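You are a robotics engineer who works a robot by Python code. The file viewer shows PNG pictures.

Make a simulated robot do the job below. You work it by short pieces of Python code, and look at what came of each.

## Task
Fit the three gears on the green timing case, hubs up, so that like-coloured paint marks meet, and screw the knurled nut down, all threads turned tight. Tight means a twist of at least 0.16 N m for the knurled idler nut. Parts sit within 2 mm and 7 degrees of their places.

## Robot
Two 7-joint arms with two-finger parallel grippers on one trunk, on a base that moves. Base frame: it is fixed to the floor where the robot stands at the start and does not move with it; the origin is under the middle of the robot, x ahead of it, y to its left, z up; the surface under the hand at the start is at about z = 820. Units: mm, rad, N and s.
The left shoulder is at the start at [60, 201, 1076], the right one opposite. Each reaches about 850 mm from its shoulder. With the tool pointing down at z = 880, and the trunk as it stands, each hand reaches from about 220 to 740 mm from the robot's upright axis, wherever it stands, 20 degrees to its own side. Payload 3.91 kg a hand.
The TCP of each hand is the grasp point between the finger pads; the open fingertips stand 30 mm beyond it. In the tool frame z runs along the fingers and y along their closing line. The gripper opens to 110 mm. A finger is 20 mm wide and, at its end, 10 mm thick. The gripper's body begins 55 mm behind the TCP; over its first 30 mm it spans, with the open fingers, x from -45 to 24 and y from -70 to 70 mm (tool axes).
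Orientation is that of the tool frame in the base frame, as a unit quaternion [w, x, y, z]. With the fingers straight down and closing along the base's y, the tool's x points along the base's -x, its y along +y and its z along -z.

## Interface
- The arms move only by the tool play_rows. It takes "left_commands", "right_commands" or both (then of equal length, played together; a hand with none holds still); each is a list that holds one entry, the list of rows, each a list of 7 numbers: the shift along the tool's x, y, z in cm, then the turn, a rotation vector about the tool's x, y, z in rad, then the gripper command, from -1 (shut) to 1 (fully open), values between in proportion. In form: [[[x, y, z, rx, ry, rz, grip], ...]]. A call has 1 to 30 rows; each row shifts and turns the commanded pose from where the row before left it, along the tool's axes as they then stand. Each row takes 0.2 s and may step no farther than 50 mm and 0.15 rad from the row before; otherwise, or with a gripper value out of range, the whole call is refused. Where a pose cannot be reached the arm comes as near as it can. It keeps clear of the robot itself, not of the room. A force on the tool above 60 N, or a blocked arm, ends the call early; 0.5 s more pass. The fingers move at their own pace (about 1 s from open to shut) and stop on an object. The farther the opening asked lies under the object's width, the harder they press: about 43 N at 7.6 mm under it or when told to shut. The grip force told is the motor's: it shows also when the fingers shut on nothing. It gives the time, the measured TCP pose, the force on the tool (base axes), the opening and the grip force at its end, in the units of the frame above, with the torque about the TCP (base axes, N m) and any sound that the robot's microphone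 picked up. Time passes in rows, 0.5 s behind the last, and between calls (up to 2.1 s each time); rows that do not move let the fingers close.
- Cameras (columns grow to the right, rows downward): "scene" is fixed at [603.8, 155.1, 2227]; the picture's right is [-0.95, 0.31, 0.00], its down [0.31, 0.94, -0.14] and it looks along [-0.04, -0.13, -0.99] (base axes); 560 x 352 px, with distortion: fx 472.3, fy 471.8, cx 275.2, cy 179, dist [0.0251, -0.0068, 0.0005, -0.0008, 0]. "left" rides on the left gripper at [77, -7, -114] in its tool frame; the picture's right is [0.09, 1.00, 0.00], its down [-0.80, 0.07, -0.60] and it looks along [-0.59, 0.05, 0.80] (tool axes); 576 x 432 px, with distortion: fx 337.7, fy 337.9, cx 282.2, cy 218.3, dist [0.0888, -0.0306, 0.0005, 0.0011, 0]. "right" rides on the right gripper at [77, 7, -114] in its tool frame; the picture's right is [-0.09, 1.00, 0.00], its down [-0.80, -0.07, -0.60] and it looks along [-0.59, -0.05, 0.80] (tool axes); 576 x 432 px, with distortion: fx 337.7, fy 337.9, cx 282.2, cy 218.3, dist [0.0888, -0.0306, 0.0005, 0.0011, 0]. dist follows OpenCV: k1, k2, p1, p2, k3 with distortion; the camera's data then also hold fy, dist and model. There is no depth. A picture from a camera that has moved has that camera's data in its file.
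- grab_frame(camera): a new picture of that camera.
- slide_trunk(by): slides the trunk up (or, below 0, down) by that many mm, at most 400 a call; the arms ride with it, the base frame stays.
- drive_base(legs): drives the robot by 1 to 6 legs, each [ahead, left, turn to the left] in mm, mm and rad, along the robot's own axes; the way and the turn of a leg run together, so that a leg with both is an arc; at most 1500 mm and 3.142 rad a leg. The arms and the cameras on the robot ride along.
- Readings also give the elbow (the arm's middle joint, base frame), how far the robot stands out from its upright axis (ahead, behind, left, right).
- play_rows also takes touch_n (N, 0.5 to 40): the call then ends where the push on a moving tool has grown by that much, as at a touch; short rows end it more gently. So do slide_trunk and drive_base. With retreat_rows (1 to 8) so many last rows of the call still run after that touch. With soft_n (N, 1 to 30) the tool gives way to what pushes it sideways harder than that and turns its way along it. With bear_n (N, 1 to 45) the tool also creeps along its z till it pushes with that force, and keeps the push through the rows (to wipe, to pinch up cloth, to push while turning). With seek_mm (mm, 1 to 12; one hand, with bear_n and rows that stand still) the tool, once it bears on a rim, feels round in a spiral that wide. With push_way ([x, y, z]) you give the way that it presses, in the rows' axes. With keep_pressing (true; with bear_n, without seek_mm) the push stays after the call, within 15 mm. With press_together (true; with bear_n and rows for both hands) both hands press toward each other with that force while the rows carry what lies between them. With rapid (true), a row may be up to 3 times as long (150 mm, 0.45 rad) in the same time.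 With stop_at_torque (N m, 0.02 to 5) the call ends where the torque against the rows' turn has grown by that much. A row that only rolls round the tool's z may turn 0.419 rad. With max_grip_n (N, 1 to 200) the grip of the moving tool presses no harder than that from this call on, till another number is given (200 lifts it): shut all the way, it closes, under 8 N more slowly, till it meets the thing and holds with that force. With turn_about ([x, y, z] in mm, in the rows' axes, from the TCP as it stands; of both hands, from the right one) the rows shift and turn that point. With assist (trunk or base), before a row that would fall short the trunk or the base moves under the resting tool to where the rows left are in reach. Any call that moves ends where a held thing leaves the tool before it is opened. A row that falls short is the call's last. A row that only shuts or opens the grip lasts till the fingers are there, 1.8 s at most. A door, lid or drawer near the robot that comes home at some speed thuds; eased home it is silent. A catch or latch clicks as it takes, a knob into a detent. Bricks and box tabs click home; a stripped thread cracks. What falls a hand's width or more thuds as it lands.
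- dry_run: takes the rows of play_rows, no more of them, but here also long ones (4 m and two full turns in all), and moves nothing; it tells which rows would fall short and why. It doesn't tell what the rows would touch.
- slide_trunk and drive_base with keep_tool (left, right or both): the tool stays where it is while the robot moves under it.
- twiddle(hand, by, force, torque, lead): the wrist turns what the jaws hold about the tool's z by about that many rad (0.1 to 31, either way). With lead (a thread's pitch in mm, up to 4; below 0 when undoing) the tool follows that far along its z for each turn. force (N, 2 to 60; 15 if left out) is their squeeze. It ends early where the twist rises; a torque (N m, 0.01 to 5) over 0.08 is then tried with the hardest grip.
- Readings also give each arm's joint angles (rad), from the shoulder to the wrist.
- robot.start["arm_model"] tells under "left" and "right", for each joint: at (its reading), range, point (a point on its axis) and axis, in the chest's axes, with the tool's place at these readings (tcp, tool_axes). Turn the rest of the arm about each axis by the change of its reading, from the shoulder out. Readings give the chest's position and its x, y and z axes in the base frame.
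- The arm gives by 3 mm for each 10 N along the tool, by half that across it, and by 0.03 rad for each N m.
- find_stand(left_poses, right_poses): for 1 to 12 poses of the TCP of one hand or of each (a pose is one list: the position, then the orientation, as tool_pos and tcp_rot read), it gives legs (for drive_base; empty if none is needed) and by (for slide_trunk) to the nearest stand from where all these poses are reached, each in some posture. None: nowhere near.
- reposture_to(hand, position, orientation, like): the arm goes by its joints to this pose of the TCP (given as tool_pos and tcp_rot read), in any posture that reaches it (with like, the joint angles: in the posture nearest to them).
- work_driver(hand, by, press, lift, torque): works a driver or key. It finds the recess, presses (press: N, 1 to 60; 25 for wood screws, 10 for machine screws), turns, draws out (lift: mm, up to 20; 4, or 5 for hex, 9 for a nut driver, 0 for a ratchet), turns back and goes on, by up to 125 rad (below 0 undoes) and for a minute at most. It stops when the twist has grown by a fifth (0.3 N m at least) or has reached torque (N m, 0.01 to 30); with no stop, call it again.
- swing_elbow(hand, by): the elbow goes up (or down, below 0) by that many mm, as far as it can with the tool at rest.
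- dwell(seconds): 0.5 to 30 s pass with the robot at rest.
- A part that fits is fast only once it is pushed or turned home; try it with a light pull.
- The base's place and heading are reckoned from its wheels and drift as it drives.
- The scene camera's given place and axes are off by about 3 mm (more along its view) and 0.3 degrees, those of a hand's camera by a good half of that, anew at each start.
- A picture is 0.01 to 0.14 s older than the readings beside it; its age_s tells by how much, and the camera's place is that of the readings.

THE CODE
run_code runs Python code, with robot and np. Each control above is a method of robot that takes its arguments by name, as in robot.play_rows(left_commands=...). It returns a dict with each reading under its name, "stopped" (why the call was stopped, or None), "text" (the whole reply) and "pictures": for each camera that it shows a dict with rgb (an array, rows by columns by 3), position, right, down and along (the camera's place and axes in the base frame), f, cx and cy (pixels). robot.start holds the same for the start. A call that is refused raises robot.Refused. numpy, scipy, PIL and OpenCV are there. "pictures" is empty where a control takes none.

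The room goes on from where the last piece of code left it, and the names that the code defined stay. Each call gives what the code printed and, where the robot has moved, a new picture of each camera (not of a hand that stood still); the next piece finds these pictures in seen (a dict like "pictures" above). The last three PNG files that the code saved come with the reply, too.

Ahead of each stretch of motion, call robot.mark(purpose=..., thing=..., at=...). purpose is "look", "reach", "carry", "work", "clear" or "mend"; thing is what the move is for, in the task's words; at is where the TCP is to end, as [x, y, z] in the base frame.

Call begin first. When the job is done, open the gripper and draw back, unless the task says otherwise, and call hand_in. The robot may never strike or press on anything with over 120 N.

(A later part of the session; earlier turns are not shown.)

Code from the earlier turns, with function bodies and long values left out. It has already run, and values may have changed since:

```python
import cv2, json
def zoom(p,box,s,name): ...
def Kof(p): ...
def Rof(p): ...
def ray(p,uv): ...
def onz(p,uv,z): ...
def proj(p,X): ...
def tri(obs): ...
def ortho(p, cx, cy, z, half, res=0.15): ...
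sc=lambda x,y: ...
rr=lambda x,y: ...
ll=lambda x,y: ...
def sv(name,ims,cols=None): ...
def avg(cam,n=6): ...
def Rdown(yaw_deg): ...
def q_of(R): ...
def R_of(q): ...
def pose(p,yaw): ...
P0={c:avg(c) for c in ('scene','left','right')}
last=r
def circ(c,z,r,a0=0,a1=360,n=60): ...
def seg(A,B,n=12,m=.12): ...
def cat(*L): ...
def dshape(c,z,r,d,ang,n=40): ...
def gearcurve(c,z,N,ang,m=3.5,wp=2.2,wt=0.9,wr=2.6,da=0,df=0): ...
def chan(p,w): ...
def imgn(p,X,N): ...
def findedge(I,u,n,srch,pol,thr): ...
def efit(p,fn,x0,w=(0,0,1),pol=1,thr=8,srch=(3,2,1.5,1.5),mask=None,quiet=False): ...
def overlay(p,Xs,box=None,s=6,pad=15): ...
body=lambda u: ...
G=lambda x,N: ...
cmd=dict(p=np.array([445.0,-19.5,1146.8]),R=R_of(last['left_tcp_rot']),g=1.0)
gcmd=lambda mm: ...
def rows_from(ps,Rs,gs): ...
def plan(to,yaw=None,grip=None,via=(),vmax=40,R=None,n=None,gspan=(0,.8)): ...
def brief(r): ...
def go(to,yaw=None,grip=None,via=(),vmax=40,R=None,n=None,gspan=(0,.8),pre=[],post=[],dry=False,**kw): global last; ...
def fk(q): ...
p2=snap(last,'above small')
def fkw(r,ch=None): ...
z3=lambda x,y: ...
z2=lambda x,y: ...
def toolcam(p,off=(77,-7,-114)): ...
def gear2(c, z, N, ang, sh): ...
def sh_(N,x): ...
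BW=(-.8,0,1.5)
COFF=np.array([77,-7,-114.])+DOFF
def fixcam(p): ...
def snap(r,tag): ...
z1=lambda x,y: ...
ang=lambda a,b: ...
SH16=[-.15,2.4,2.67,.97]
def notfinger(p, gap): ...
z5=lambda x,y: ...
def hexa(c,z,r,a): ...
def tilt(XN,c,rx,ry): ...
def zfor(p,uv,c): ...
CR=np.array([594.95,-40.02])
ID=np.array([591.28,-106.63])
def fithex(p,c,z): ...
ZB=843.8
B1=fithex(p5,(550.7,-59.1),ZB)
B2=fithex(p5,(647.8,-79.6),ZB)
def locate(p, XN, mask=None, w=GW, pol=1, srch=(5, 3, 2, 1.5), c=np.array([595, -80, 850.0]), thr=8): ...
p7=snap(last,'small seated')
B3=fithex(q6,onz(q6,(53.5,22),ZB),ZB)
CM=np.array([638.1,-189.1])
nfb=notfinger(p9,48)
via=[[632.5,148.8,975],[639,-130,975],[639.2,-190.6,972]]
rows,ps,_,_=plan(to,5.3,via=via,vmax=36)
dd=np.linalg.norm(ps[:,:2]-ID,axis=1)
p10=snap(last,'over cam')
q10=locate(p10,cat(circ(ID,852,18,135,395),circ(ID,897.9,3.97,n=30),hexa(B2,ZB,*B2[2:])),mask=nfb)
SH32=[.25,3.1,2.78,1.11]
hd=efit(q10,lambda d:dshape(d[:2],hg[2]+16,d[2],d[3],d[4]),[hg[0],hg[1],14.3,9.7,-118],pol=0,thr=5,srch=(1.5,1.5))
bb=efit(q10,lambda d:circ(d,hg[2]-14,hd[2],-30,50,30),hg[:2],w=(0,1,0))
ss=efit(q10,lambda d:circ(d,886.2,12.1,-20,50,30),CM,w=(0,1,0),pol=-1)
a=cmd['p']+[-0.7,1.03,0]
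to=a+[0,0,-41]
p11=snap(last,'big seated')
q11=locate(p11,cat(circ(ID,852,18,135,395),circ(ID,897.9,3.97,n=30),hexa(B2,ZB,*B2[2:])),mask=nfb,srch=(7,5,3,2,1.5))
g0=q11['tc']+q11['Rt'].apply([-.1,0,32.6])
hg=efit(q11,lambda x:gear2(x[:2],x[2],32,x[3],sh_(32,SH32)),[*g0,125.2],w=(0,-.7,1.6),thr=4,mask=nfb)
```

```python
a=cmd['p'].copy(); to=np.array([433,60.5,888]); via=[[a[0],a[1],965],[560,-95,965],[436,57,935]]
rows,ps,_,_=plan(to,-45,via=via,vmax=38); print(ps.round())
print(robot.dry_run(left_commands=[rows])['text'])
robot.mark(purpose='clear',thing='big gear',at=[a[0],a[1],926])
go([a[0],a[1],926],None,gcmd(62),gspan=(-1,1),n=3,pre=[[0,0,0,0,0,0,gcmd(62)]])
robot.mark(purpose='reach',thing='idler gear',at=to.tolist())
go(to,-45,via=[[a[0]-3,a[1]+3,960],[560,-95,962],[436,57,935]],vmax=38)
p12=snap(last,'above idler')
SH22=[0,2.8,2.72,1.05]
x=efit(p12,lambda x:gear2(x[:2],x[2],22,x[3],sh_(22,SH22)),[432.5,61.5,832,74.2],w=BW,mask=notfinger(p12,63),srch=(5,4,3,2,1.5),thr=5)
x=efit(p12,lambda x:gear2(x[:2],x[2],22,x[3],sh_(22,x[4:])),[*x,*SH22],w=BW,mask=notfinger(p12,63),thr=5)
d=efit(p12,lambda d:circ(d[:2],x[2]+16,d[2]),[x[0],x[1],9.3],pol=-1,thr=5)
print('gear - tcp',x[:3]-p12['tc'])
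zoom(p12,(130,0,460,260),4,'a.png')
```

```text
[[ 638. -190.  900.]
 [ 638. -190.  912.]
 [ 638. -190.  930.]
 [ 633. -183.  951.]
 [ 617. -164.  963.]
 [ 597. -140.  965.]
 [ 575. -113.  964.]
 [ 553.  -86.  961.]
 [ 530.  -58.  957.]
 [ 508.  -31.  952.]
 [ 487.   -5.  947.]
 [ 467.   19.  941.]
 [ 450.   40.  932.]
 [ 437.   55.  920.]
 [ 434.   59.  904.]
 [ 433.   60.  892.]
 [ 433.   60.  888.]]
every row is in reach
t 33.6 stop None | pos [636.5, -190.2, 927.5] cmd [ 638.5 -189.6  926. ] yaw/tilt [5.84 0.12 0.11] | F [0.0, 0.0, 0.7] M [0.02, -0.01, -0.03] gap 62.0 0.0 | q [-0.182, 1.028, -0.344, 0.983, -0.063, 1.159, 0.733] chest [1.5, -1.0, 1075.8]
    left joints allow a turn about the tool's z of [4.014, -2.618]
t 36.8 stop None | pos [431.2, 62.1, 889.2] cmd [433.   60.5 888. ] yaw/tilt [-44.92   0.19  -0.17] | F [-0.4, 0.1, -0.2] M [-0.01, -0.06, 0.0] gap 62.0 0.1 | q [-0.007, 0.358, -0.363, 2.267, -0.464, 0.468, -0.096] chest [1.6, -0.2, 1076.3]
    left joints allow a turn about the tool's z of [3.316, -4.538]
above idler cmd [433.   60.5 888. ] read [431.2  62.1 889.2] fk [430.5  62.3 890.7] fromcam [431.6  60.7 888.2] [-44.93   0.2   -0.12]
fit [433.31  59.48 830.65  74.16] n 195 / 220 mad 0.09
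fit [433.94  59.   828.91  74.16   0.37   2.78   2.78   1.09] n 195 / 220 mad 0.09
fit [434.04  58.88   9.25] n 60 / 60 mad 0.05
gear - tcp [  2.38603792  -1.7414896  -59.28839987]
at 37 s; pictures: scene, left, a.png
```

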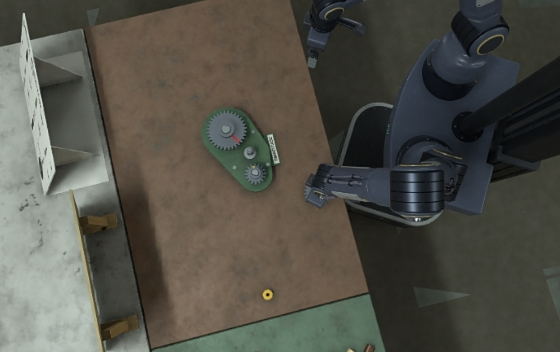

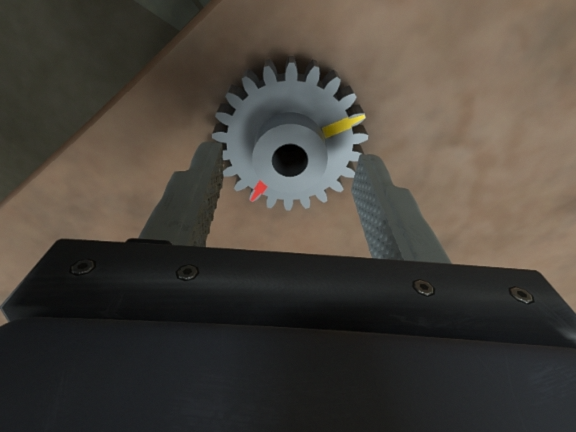

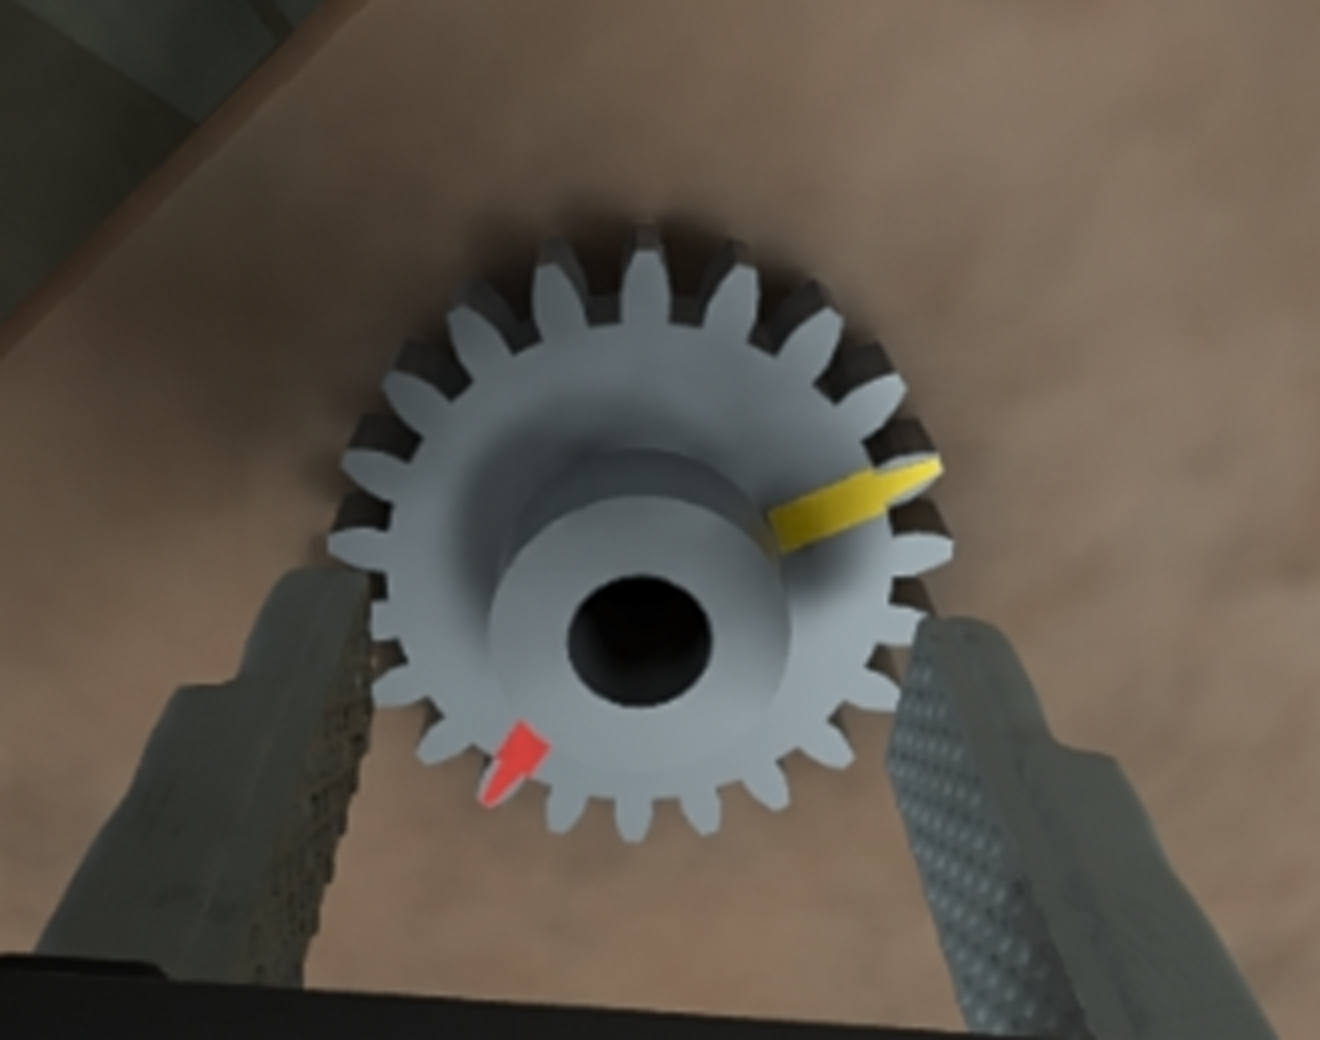

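```python
to=cmd['p']+[1.5,-1.2,-25.2]
robot.mark(purpose='reach',thing='idler gear',at=to.tolist())
go(to,-45,gcmd(52),n=4,post=[[0,0,0,0,0,0,-1]])
p13=snap(last,'idler gripped')
nfi=notfinger(p13,39); SH22=[.05,2.76,2.75,1.07]
x=efit(p13,lambda x:gear2(x[:2],x[2],22,x[3],sh_(22,SH22)),[*(p13['tc']+[0,0,-32.3]),74.2],w=BW,mask=nfi,srch=(4,3,2,1.5),thr=5)
d=efit(p13,lambda d:circ(d[:2],x[2]+16,d[2]),[x[0],x[1],9.3],pol=-1,thr=5)
gin=p13['Rt'].inv().apply(x[:3]-p13['tc']); print('in tool',gin)
```

```text
t 39.0 stop None | pos [434.1, 59.2, 863.9] cmd [434.5  59.3 862.8] yaw/tilt [-44.92   0.04  -0.11] | F [1.1, -1.7, 2.3] M [-0.16, 0.16, -0.02] gap 37.3 42.6 | q [0.012, 0.456, -0.374, 2.26, -0.475, 0.37, -0.082] chest [1.6, -0.3, 1076.3]
    left joints allow a turn about the tool's z of [3.491, -4.538]
idler gripped cmd [434.5  59.3 862.8] read [434.1  59.2 863.9] fk [433.3  59.8 865.3] fromcam [434.2  59.3 863.7] [-44.85   0.11   0.07]
fit [433.27  60.16 831.5   73.97] n 146 / 220 mad 0.11
fit [433.31  60.07   9.19] n 60 / 60 mad 0.07
in tool [ 1.19610816 -0.02778987 32.22808919]
at 39 s; pictures: scene, left
```

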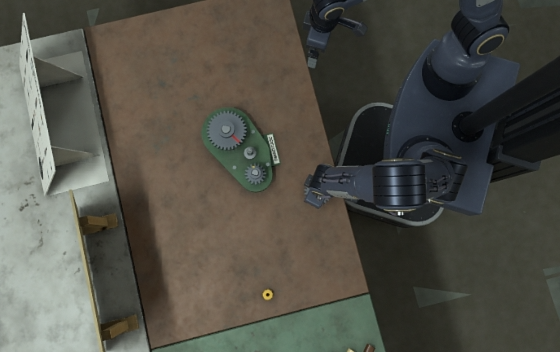

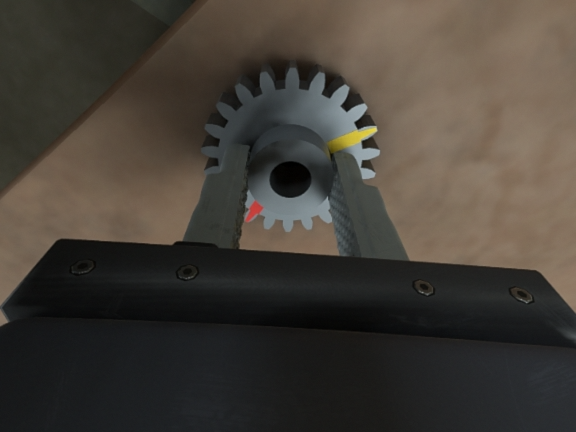

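```python
a=cmd['p'].copy(); to=np.array([593.0,-107.8,949])
robot.mark(purpose='carry',thing='idler gear',at=to.tolist())
go(to,-32.1,via=[[a[0],a[1],965],[588,-103,970]],vmax=36)
p14=snap(last,'over stud')
zoom(p14,(100,0,520,260),4,'a.png')
```

```text
t 42.2 stop None | pos [593.5, -106.8, 948.9] cmd [ 593.  -107.8  949. ] yaw/tilt [-31.91   0.11   0.03] | F [-0.2, 0.6, -5.2] M [0.01, -0.05, 0.02] gap 37.3 43.2 | q [-0.119, 0.726, -0.248, 1.412, -0.222, 1.007, 0.103] chest [2.9, -0.7, 1076.0]
    left joints allow a turn about the tool's z of [3.491, -3.665]
over stud cmd [ 593.  -107.8  949. ] read [ 593.5 -106.8  948.9] fk [ 592.4 -105.9  950.4] fromcam [ 593.7 -106.5  949.1] [-31.83   0.05   0.11]
at 42 s; pictures: scene, left, a.png
```

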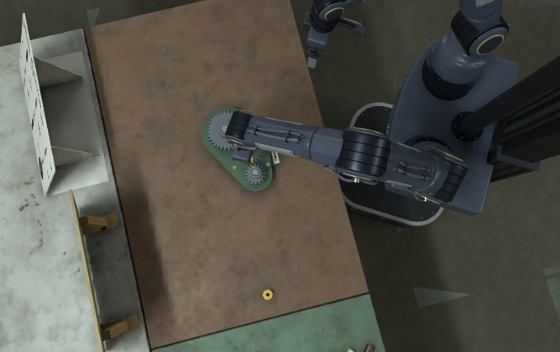

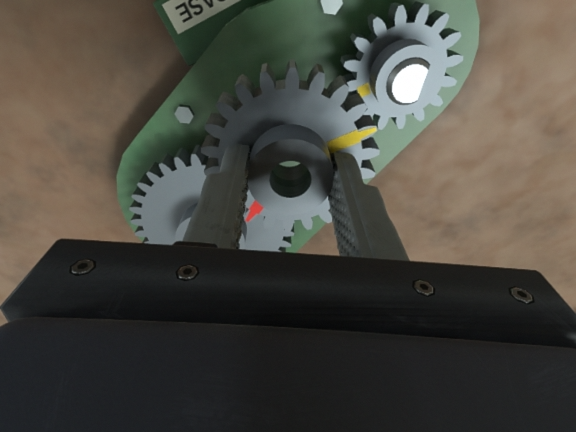

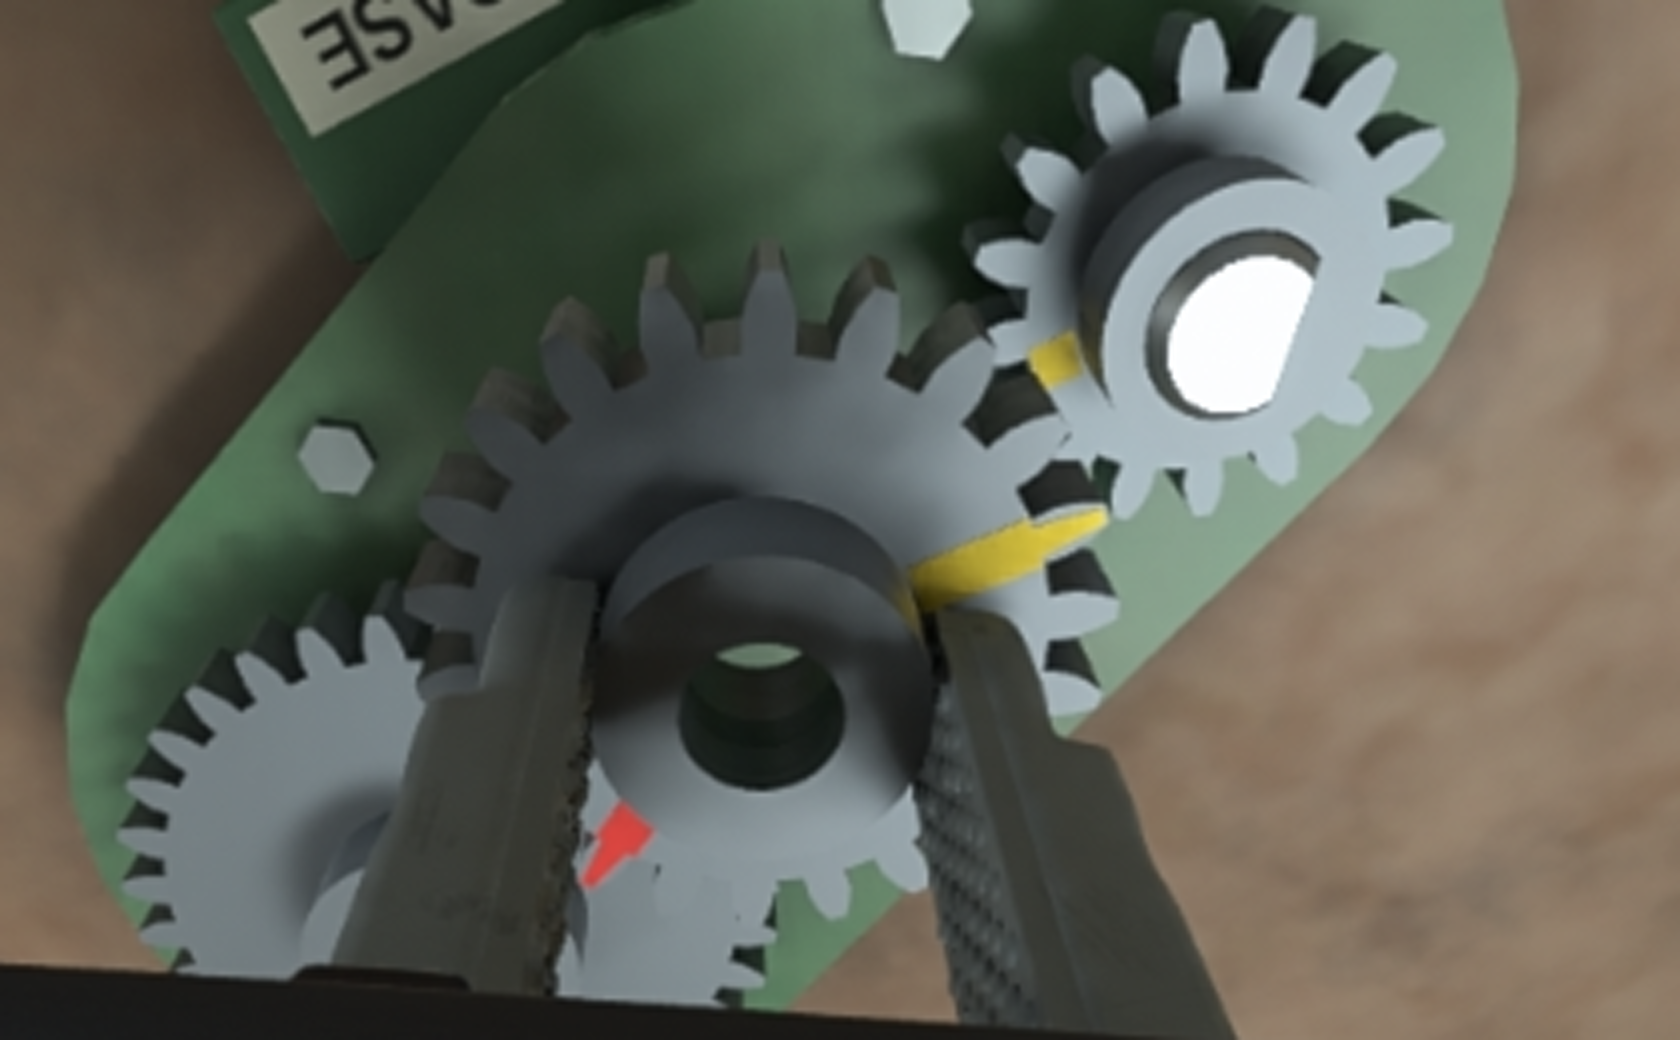

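```python
def outside(p,pts,m0,grow=5):
    m=np.ones(p['rgb'].shape[:2],np.uint8); cv2.fillConvexPoly(m,cv2.convexHull(proj(p,pts).round().astype(np.int32)),0); m=cv2.erode(m,np.ones((grow,grow),np.uint8))
    return lambda u:(m[np.clip(u[:,1].round().astype(int),0,431),np.clip(u[:,0].round().astype(int),0,575)]>0)&m0(u)
W2=(0,-.7,1.6)
def three(p,gin,m0):
    g=p['tc']+p['Rt'].apply(gin)
    mo=outside(p,np.vstack([circ(g,g[2],42.5)[0],circ(g,g[2]-14,42.5)[0]]),m0)
    q=locate(p,cat(dshape((594.9,-40.1),886.2,9.03,5.86,57.3),hexa(B1,ZB,*B1[2:]),hexa(B3,ZB,6.15,B3[3]),hexa(B3,ZB,6.15,B3[3])),mask=mo,srch=(4,3,2,1.5))
    g=q['tc']+q['Rt'].apply(gin)
    hg=efit(q,lambda x:gear2(x[:2],x[2],22,x[3],sh_(22,SH22)),[*g,86.9],w=W2,thr=4,mask=m0)
    sg=efit(q,lambda x:gear2(x[:2],x[2],16,x[3],sh_(16,SH16)),[*CR,866,-81.8],w=W2,thr=4,mask=mo)
    bg=efit(q,lambda x:gear2(x[:2],x[2],32,x[3],sh_(32,SH32)),[*CM,866,125.2],w=W2,thr=4,mask=mo)
    print('idler off',ID-hg[:2],'angles off: idler',hg[3]-ang(ID,CR),'small',sg[3]-11.25-ang(CR,ID),'big',bg[3]-5.625-ang(CM,ID))
    print('dists',np.linalg.norm(hg[:2]-sg[:2]),np.linalg.norm(hg[:2]-bg[:2]),'in tool',q['Rt'].inv().apply(hg[:3]-q['tc']))
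    return q,hg,sg,bg
q14,hg,sg,bg=three(p14,gin,nfi)
```

```text
fit [ 0.77 -0.07  0.08  0.07] n 120 / 132 mad 0.11
tcp by case [ 592.91 -106.47  948.99] cmd [ 593.  -107.8  949. ]
fit [ 591.92 -105.83  916.56   86.99] n 129 / 220 mad 0.11
fit [595.01 -39.83 866.26 -81.63] n 125 / 160 mad 0.09
fit [ 638.53 -190.07  865.    125.1 ] n 103 / 320 mad 0.09
idler off [-0.63740194 -0.79611726] angles off: idler 0.14041353520924815 small 0.2735247739136213 big -0.10841924007026194
dists 66.07956439124756 96.27005615787888 in tool [ 1.12106896 -0.01758103 32.43041381]
at 42 s; pictures: none, as the robot has not moved
```

```python
a=cmd['p']+[-0.6,-0.8,0]; to=a+[0,0,-53]
robot.mark(purpose='carry',thing='idler gear',at=to.tolist())
go(to,-32.3,via=[a+[0,0,-2],a+[0,0,-5]],n=13,touch_n=13)
p15=snap(last,'idler seated')
zoom(p15,(100,0,520,260),4,'a.png')
q15,hg,sg,bg=three(p15,gin,nfi)
```

```text
t 44.4 stop stopped in row 8 (left hand): the force on the tool changed by as much as was asked; the commanded pose now lies on the row's line, as far along as the tool got | pos [592.6, -108.2, 927.5] cmd [ 592.4 -108.6  896. ] yaw/tilt [-31.91  -0.11  -0.03] | F [1.7, 0.6, -4.2] M [-0.04, -0.12, -0.01] gap 37.3 43.0 | q [-0.11, 0.759, -0.248, 1.431, -0.223, 0.949, 0.108] chest [3.1, -0.7, 1075.8]
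    left joints allow a turn about the tool's z of [3.491, -3.665]
    stopped in row 8 (left hand) the force on the tool changed by as much as was asked; the commanded pose now lies on the row's line, as far along as the tool got
idler seated cmd [ 592.4 -108.6  896. ] read [ 592.6 -108.2  927.5] fk [ 591.2 -108.3  929.1] fromcam [ 591.5 -108.   927.3] [-31.86  -0.04   0.23]
fit [-0.37 -0.12  0.27  0.01] n 121 / 132 mad 0.11
tcp by case [ 591.84 -107.92  927.04] cmd [ 592.4 -108.6  896. ]
fit [ 590.82 -107.17  894.82   87.06] n 126 / 220 mad 0.11
fit [594.92 -39.83 866.38 -81.57] n 127 / 160 mad 0.09
fit [ 638.63 -190.11  864.85  125.12] n 83 / 320 mad 0.07
idler off [0.46414346 0.53592412] angles off: idler 0.21625709774700397 small 0.3318051619053364 big -0.08601113990259535
dists 67.4589443177188 95.73901305479554 in tool [ 1.2184434  -0.02061152 32.23094261]
at 44 s; pictures: scene, left, a.png
```

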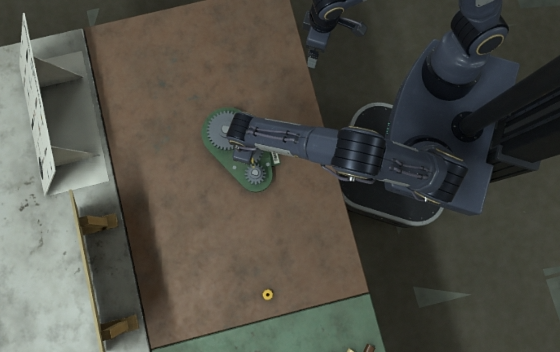

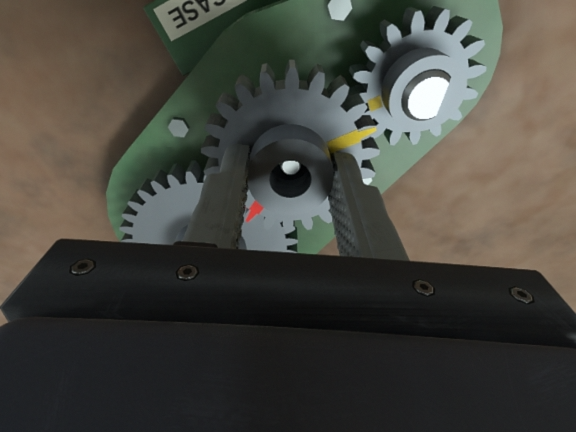

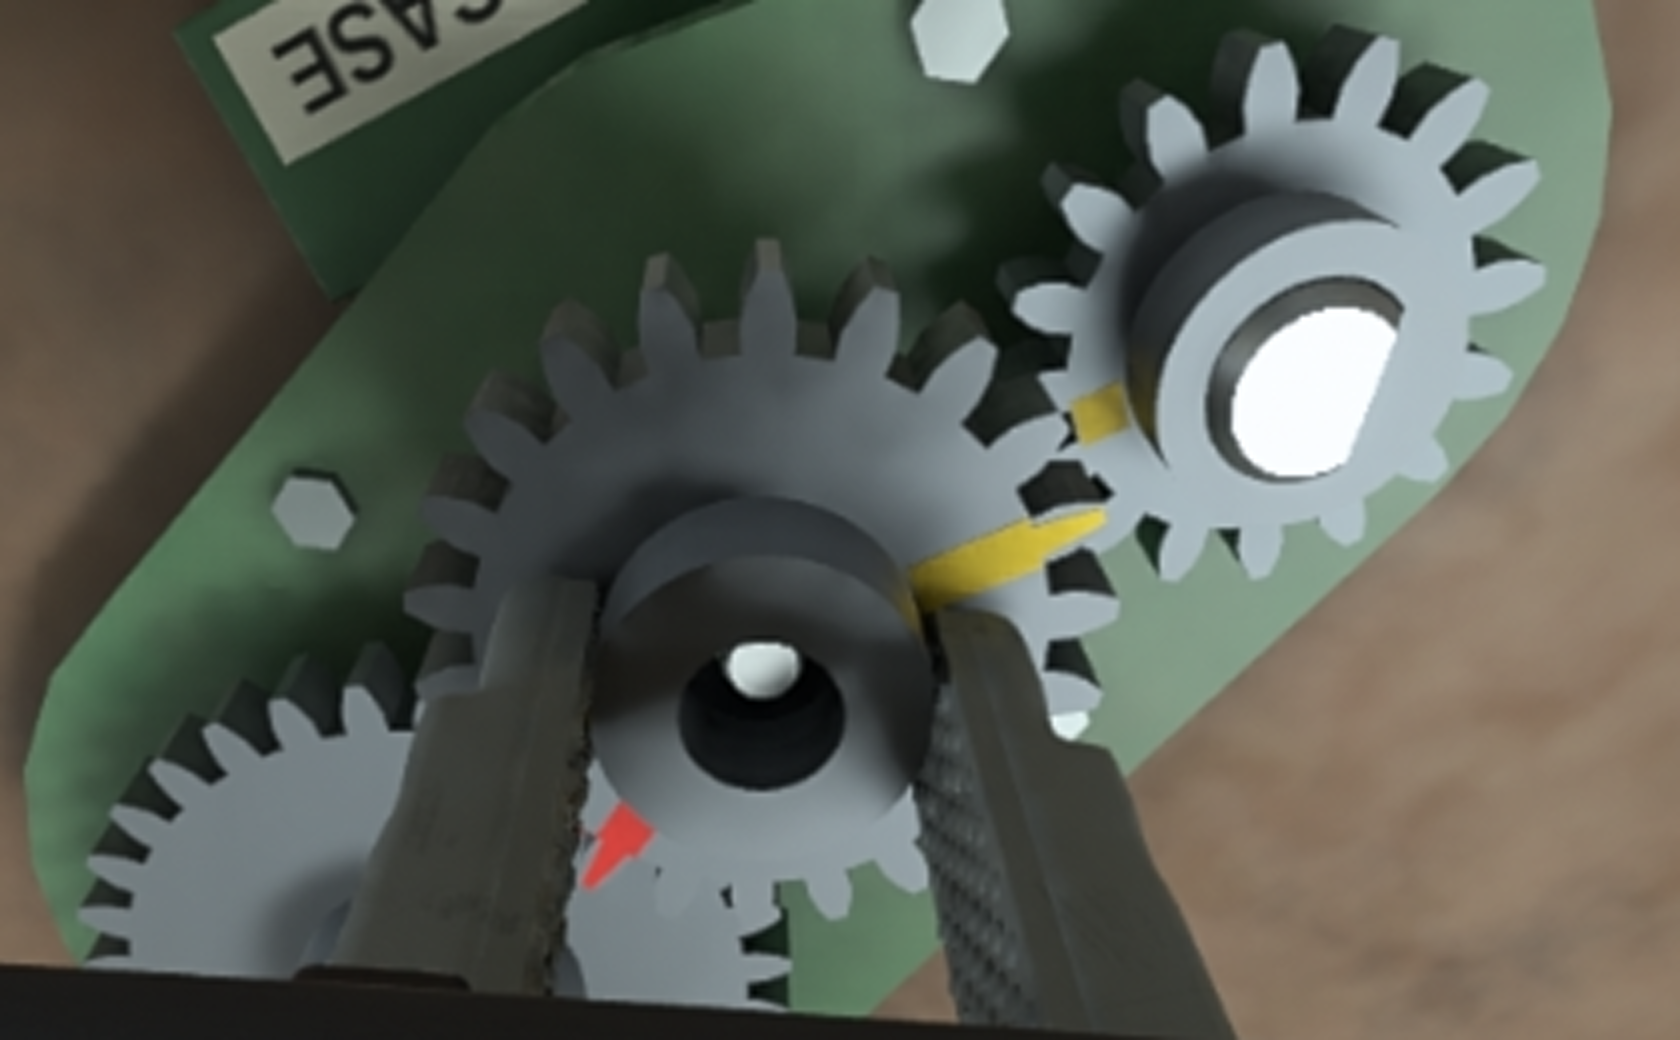

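```python
cmd['p'][2]=927.0
a=cmd['p']+[0.6,0.6,0]; to=a+[0,0,-31.5]
robot.mark(purpose='carry',thing='idler gear',at=to.tolist())
go(to,-32.4,via=[a+[0,0,-0.3],a+[0,0,-2]],n=10,touch_n=14)
p16=snap(last,'idler seated')
zoom(p16,(100,0,540,260),4,'a.png')
q16,hg,sg,bg=three(p16,gin,nfi)
```

```text
t 46.7 stop None | pos [593.3, -108.5, 898.3] cmd [ 593.  -108.   895.5] yaw/tilt [-32.41   0.08   0.14] | F [2.6, 2.0, -0.7] M [0.0, 0.02, -0.04] gap 37.3 43.2 | q [-0.084, 0.815, -0.244, 1.435, -0.223, 0.888, 0.098] chest [2.7, -0.5, 1076.1]
    left joints allow a turn about the tool's z of [3.491, -3.665]
idler seated cmd [ 593.  -108.   895.5] read [ 593.3 -108.5  898.3] fk [ 592.1 -108.1  899.3] fromcam [ 592.1 -108.5  898.2] [-32.44   0.07   0.2 ]
fit [-0.36 -0.67  0.68 -0.04] n 126 / 132 mad 0.12
tcp by case [ 592.48 -107.82  897.51] cmd [ 593.  -108.   895.5]
fit [ 591.36 -107.05  865.41   86.54] n 148 / 220 mad 0.11
fit [594.94 -39.85 866.31 -81.61] n 128 / 160 mad 0.11
fit [ 638.51 -189.97  865.26  125.11] n 57 / 320 mad 0.08
idler off [-0.07666847  0.42449444] angles off: idler -0.3066526954469424 small 0.2912059891230001 big -0.09710738824342968
dists 67.2965423260383 95.38364108412449 in tool [ 1.26699147 -0.02884415 32.10946397]
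at 47 s; pictures: scene, left, a.png
```

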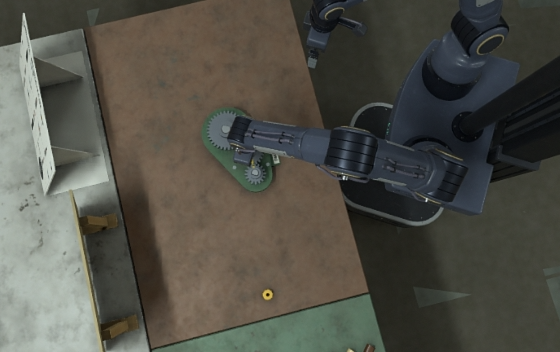

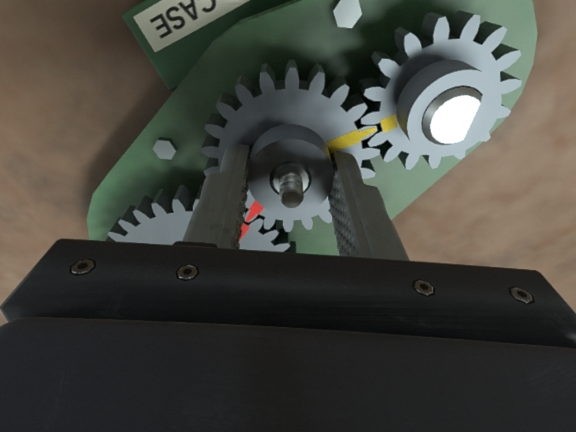

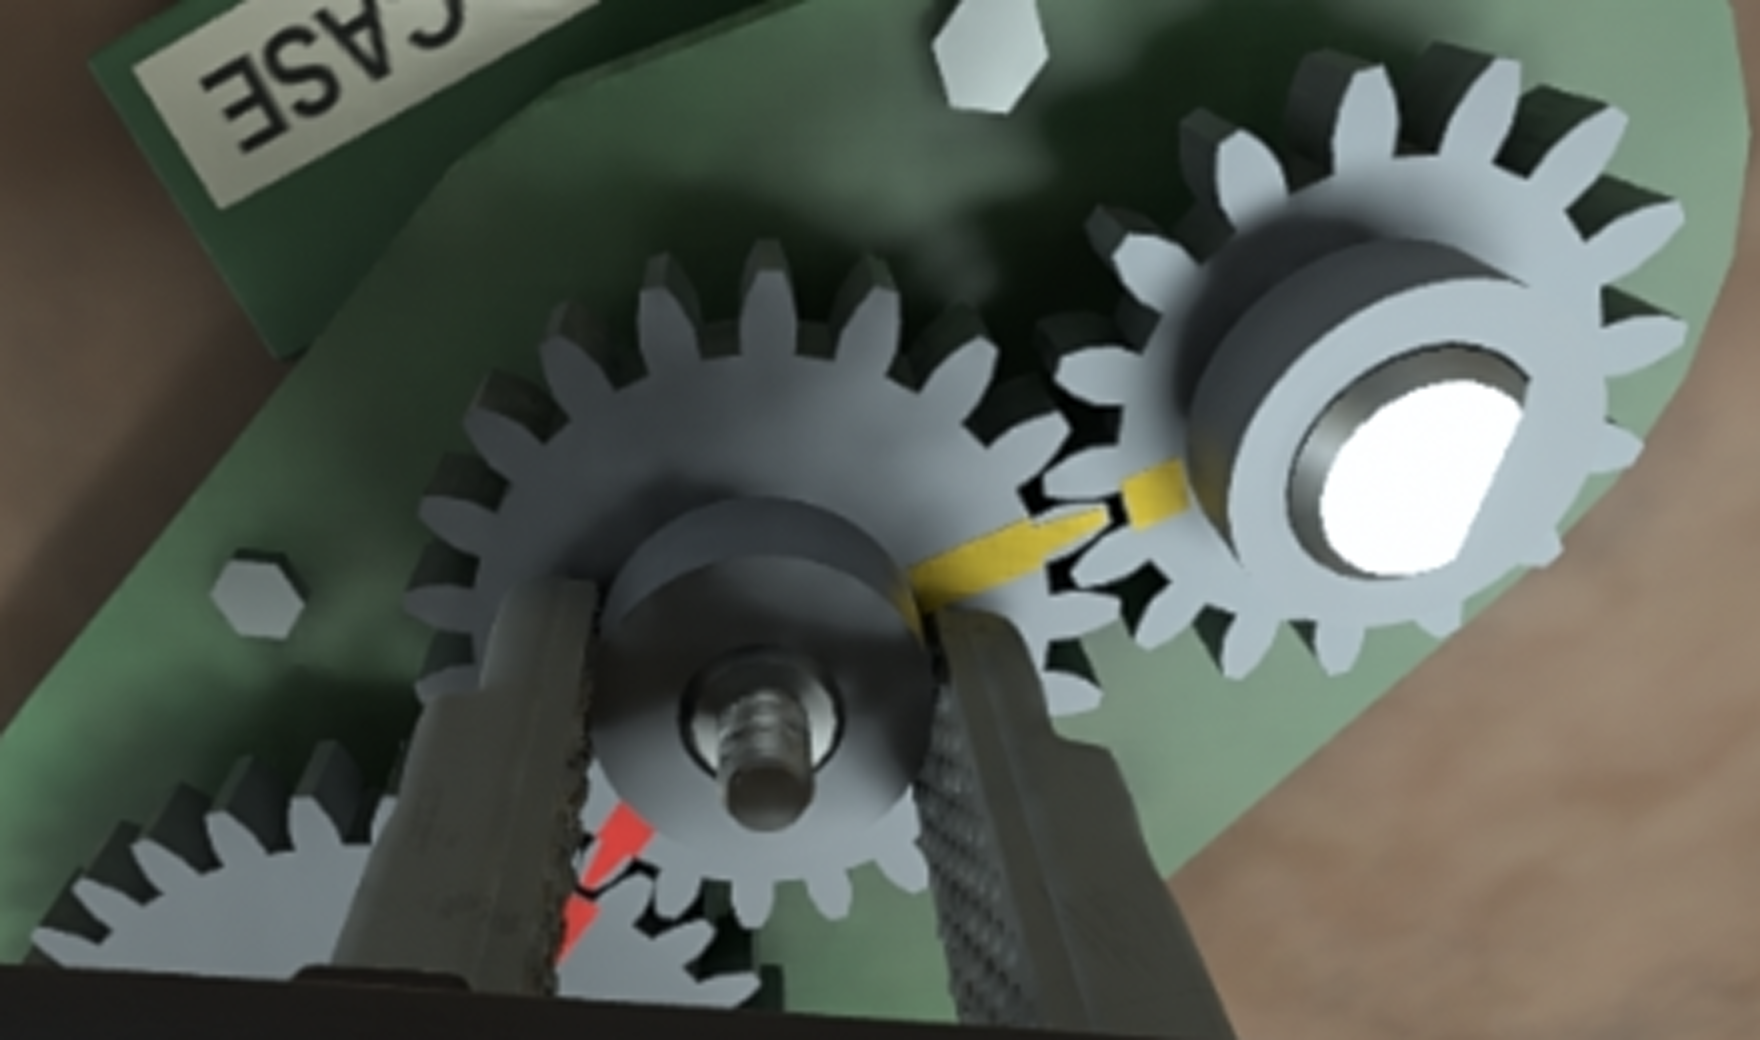

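```python
s16=avg('scene')
def blob(p,box):
    f=p['rgbf'][box[1]:box[3],box[0]:box[2]]; m=np.clip(f[...,0]+f[...,1]-2*f[...,2]-120,0,None); yy,xx=np.mgrid[box[1]:box[3],box[0]:box[2]]; return (m*xx).sum()/m.sum(),(m*yy).sum()/m.sum()
print('nut in scene then/now',blob(P0['scene'],(240,270,300,315)),blob(s16,(240,270,300,315)))
print(onz(p2,(363,249),830))
a=cmd['p'].copy(); to=np.array([668,303.5,870])
robot.mark(purpose='clear',thing='idler gear',at=[a[0],a[1],934])
go([a[0],a[1],934],None,gcmd(52),gspan=(-1,1),n=3,pre=[[0,0,0,0,0,0,gcmd(52)]])
via=[[a[0]+1,a[1]+4,962],[664,285,935]]
print(robot.dry_run(left_commands=[plan(to,-30,via=via,vmax=38)[0]])['text'])
robot.mark(purpose='reach',thing='knurled nut',at=to.tolist())
go(to,-30,via=via,vmax=38)
p17=snap(last,'above nut')
zoom(p17,(200,80,380,220),7,'a.png')
s17=avg('scene'); zoom(s17,(190,95,290,205),9,'b.png')
```

```text
nut in scene then/now (np.float64(267.0503635122704), np.float64(294.27746509158663)) (np.float64(267.06574322467617), np.float64(294.27587700986646))
[665.28900068 302.45600658 830.        ]
t 49.0 stop None | pos [593.0, -108.7, 936.6] cmd [ 593. -108.  934.] yaw/tilt [-32.41   0.08   0.14] | F [-0.1, -0.8, -0.3] M [-0.01, 0.0, 0.0] gap 52.4 0.0 | q [-0.11, 0.747, -0.244, 1.421, -0.223, 0.974, 0.096] chest [2.5, -0.6, 1076.0]
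    left joints allow a turn about the tool's z of [3.491, -3.665]
every row is in reach
t 53.3 stop None | pos [668.9, 304.1, 870.0] cmd [668.  303.5 870. ] yaw/tilt [-29.8    0.28  -0.16] | F [-0.4, -0.4, 0.4] M [0.01, -0.04, 0.0] gap 52.4 0.0 | q [0.764, 0.716, -0.251, 1.227, -0.049, 0.934, -0.82] chest [1.3, -0.0, 1076.6]
    left joints allow a turn about the tool's z of [2.443, -4.363]
above nut cmd [668.  303.5 870. ] read [668.9 304.1 870. ] fk [666.1 304.  872. ] fromcam [668.  304.5 870.4] [-29.72   0.16  -0.09]
at 53 s; pictures: scene, left, a.png, b.png
```

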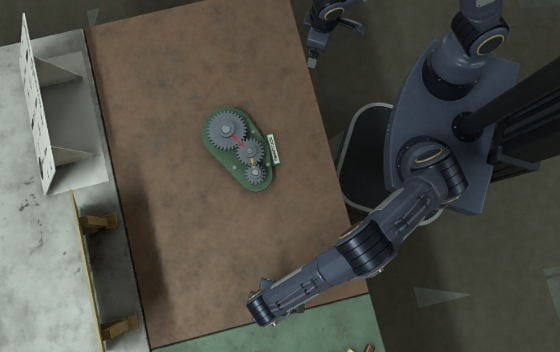

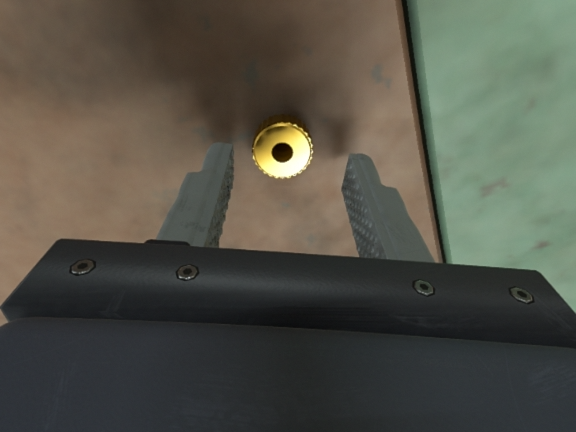

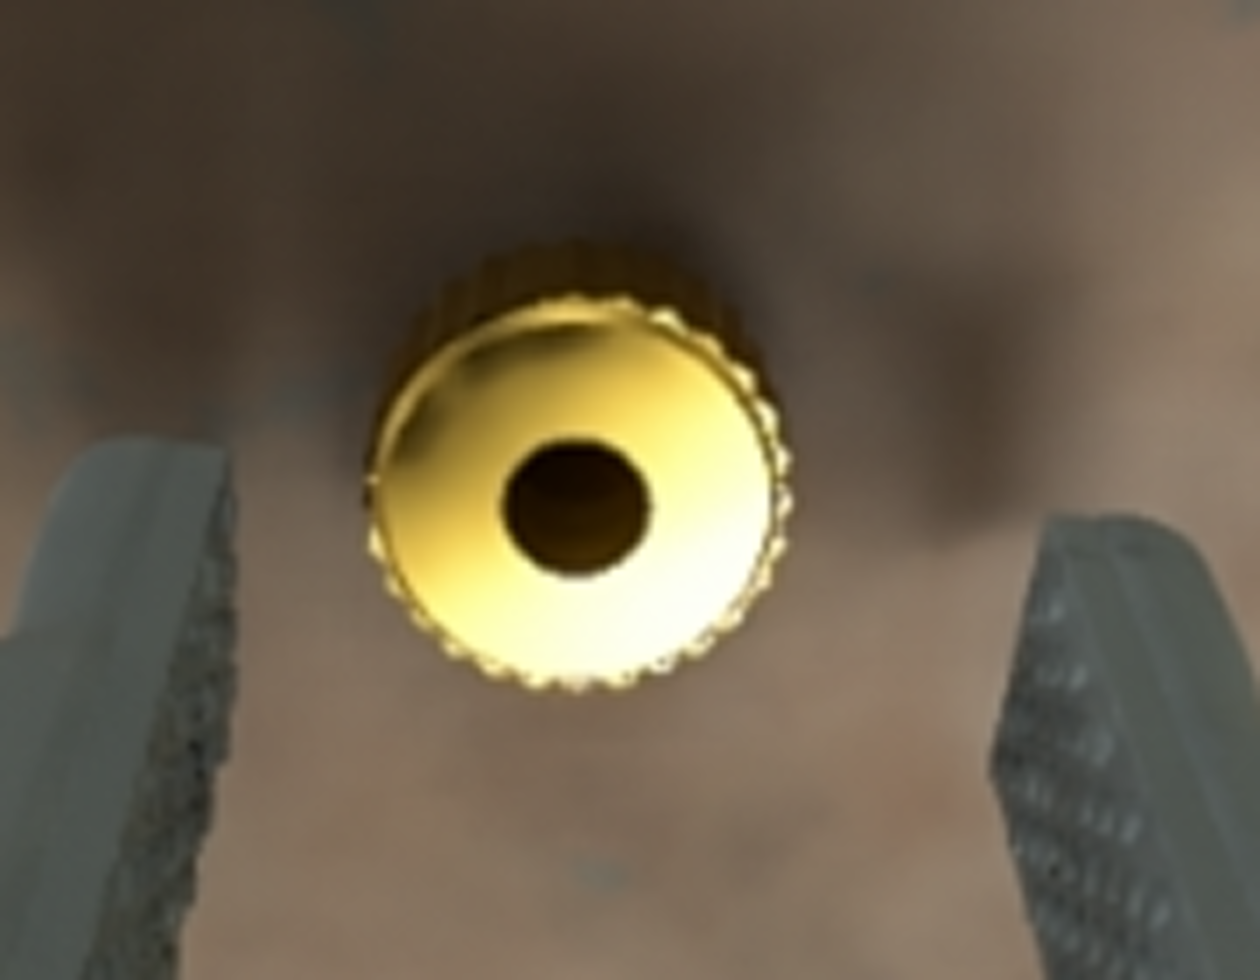

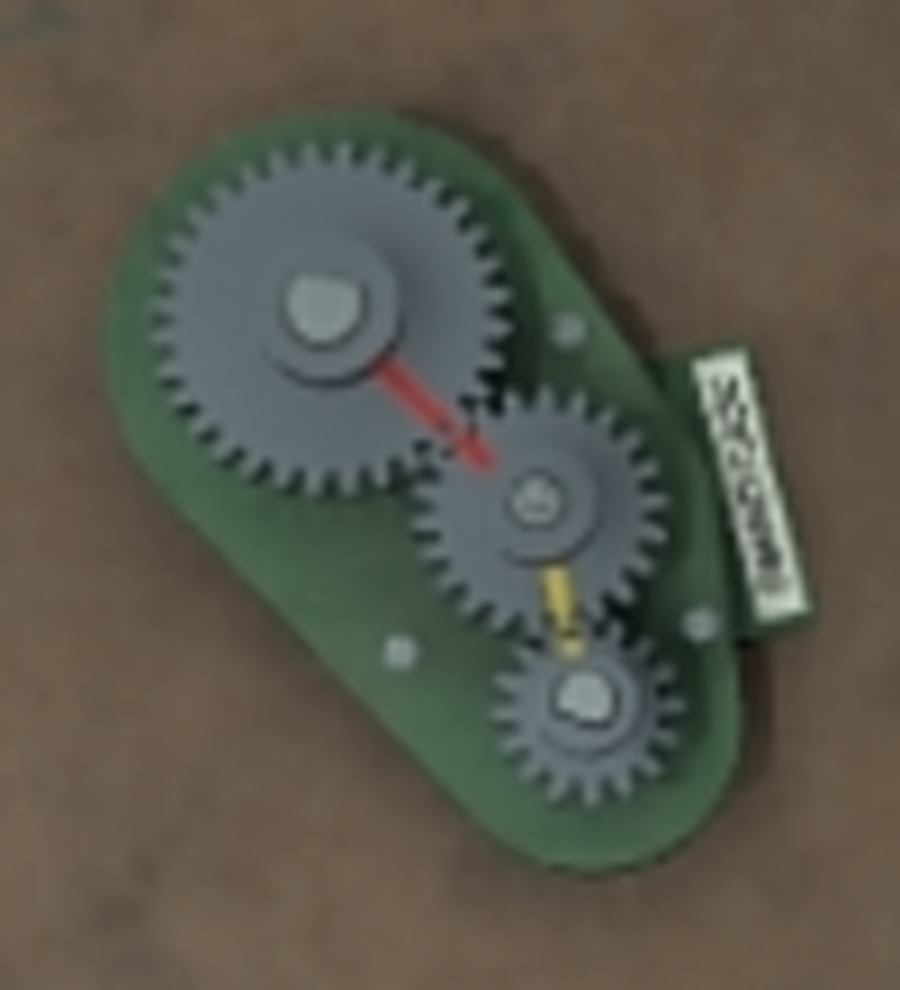

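```python
z17=lambda x,y:(200+(x+.5)/7-.5,80+(y+.5)/7-.5)
print(tri([(p17,z17(576,508)),(p2,(362.5,249.5))]))
for zt in(828,830,832):
    c=onz(p17,z17(576,508),zt)
    h=efit(p17,lambda d:circ(d[:2],zt,d[2]),[c[0],c[1],5.2],w=(.5,.5,0),pol=-1)
    # the bottom rim nearest the camera
    u=z17(585,238); R_=np.linalg.norm(onz(p17,z17(793,490),zt-1)-onz(p17,z17(365,495),zt-1))/2
    zs=np.arange(800,830,.1); e=[abs(np.linalg.norm(onz(p17,u,z)[:2]-h[:2])-R_) for z in zs]
    print(zt,'R',R_,'bottom of ribs',zs[np.argmin(e)],'rel',h[:2]-p17['tc'][:2])
zoom(p2,(325,210,385,270),14,'a.png')
sv('b.png',np.clip(cv2.resize(p17['rgbf'][100:190,240:330],None,fx=10,fy=10,interpolation=cv2.INTER_CUBIC)*2.5,0,255).astype(np.uint8))
```

```text
(array([662.3, 303.1, 833.6]), array([-0.12,  0.03,  0.17, -0.08]))
fit [664.73 301.99   5.31] n 60 / 60 mad 0.07
828 R 15.363367420953011 bottom of ribs 816.4000000000037 rel [-3.28227082 -2.53338708]
fit [663.88 302.39   5.24] n 60 / 60 mad 0.07
830 R 15.168285168212643 bottom of ribs 818.6000000000042 rel [-4.14075568 -2.12941309]
fit [663.02 302.8    5.17] n 60 / 60 mad 0.07
832 R 14.973202915472248 bottom of ribs 820.7000000000047 rel [-4.99924053 -1.72543908]
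at 53 s; pictures: a.png, b.png
```

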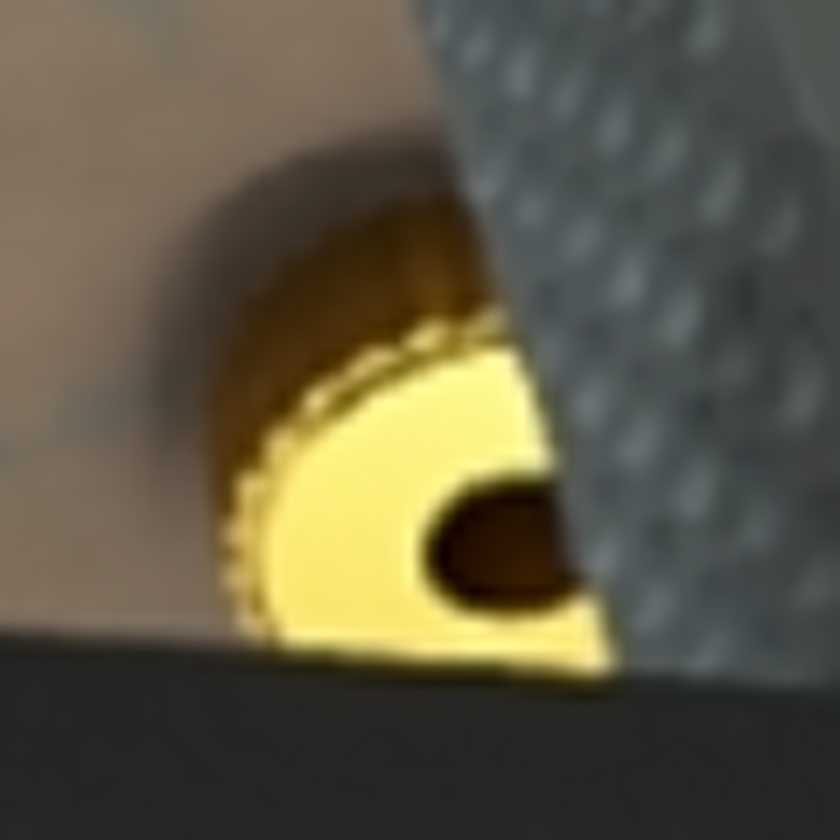

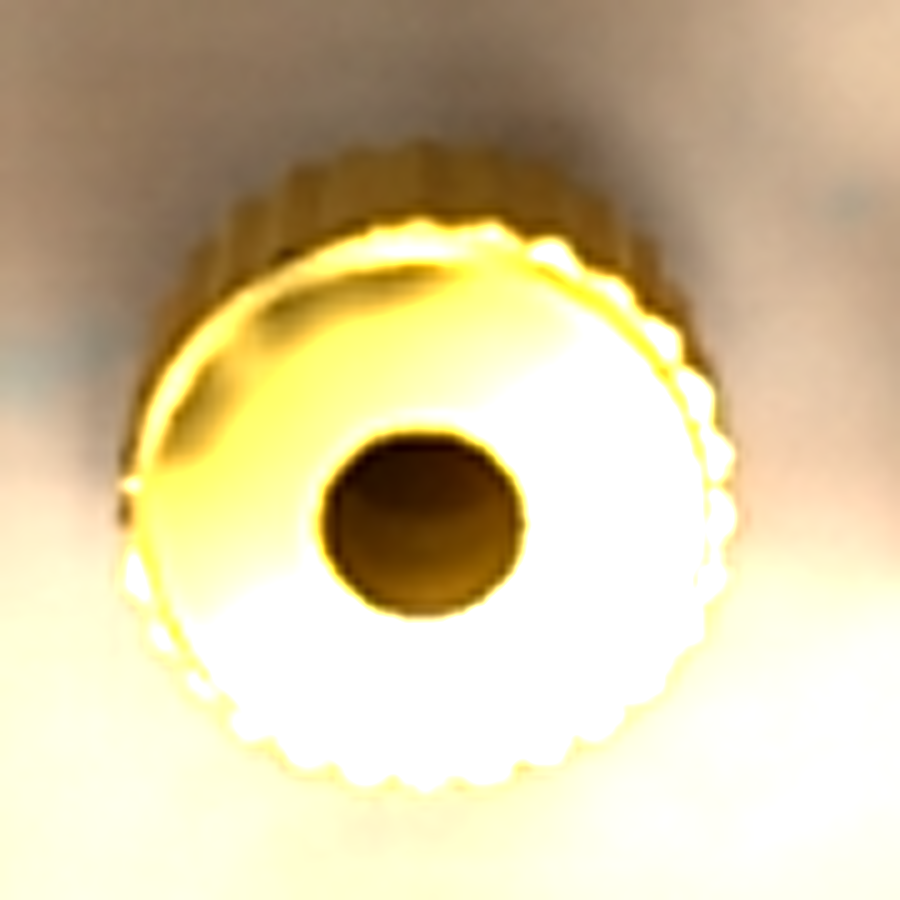

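```python
to=cmd['p']+[-4.4,-1.9,-19.3]
robot.mark(purpose='reach',thing='knurled nut',at=to.tolist())
go(to,-30,gcmd(42),via=[cmd['p']+[-4,-1.7,-6]],n=4,post=[[0,0,0,0,0,0,-1]])
p18=snap(last,'nut gripped')
t18=toolcam(p18,COFF)
zoom(p18,(200,100,380,240),7,'a.png')
sv('b.png',[cv2.resize(p7['rgb'][135:190,98:153],None,fx=12,fy=12,interpolation=cv2.INTER_CUBIC),cv2.resize(p16['rgb'][158:213,263:318],None,fx=12,fy=12,interpolation=cv2.INTER_CUBIC),cv2.resize(p11['rgb'][88:143,518:573],None,fx=12,fy=12,interpolation=cv2.INTER_CUBIC)])
for dz in(19,20,21,22):
    zt=p18['tc'][2]-dz
    h=efit(p18,lambda d:circ(d[:2],zt,d[2]),[*p18['tc'][:2],5.2],w=(.5,.5,0),pol=-1,srch=(5,3,2,1.5),quiet=True)
    print(dz,h.round(2),p18['Rt'].inv().apply([h[0],h[1],zt]-p18['tc']).round(2))
```

```text
t 55.0 stop None | pos [664.6, 301.5, 851.2] cmd [663.6 301.6 850.7] yaw/tilt [-29.66  -0.25   0.05] | F [-0.1, 0.2, 0.8] M [0.02, 0.04, 0.01] gap 28.2 42.7 | q [0.768, 0.737, -0.251, 1.262, -0.051, 0.869, -0.817] chest [1.3, -0.0, 1076.6]
    left joints allow a turn about the tool's z of [2.618, -4.363]
nut gripped cmd [663.6 301.6 850.7] read [664.6 301.5 851.2] fk [661.4 302.  852.4] fromcam [663.7 302.4 850.9] [-29.71  -0.26   0.25]
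19 [663.47 302.58   5.22] [ 0.3  -0.07 19.  ]
20 [664.   302.37   5.26] [-0.27  0.   20.  ]
21 [664.54 302.15   5.29] [-0.84  0.08 21.  ]
22 [665.07 301.94   5.33] [-1.41  0.15 22.  ]
at 55 s; pictures: scene, left, a.png, b.png
```

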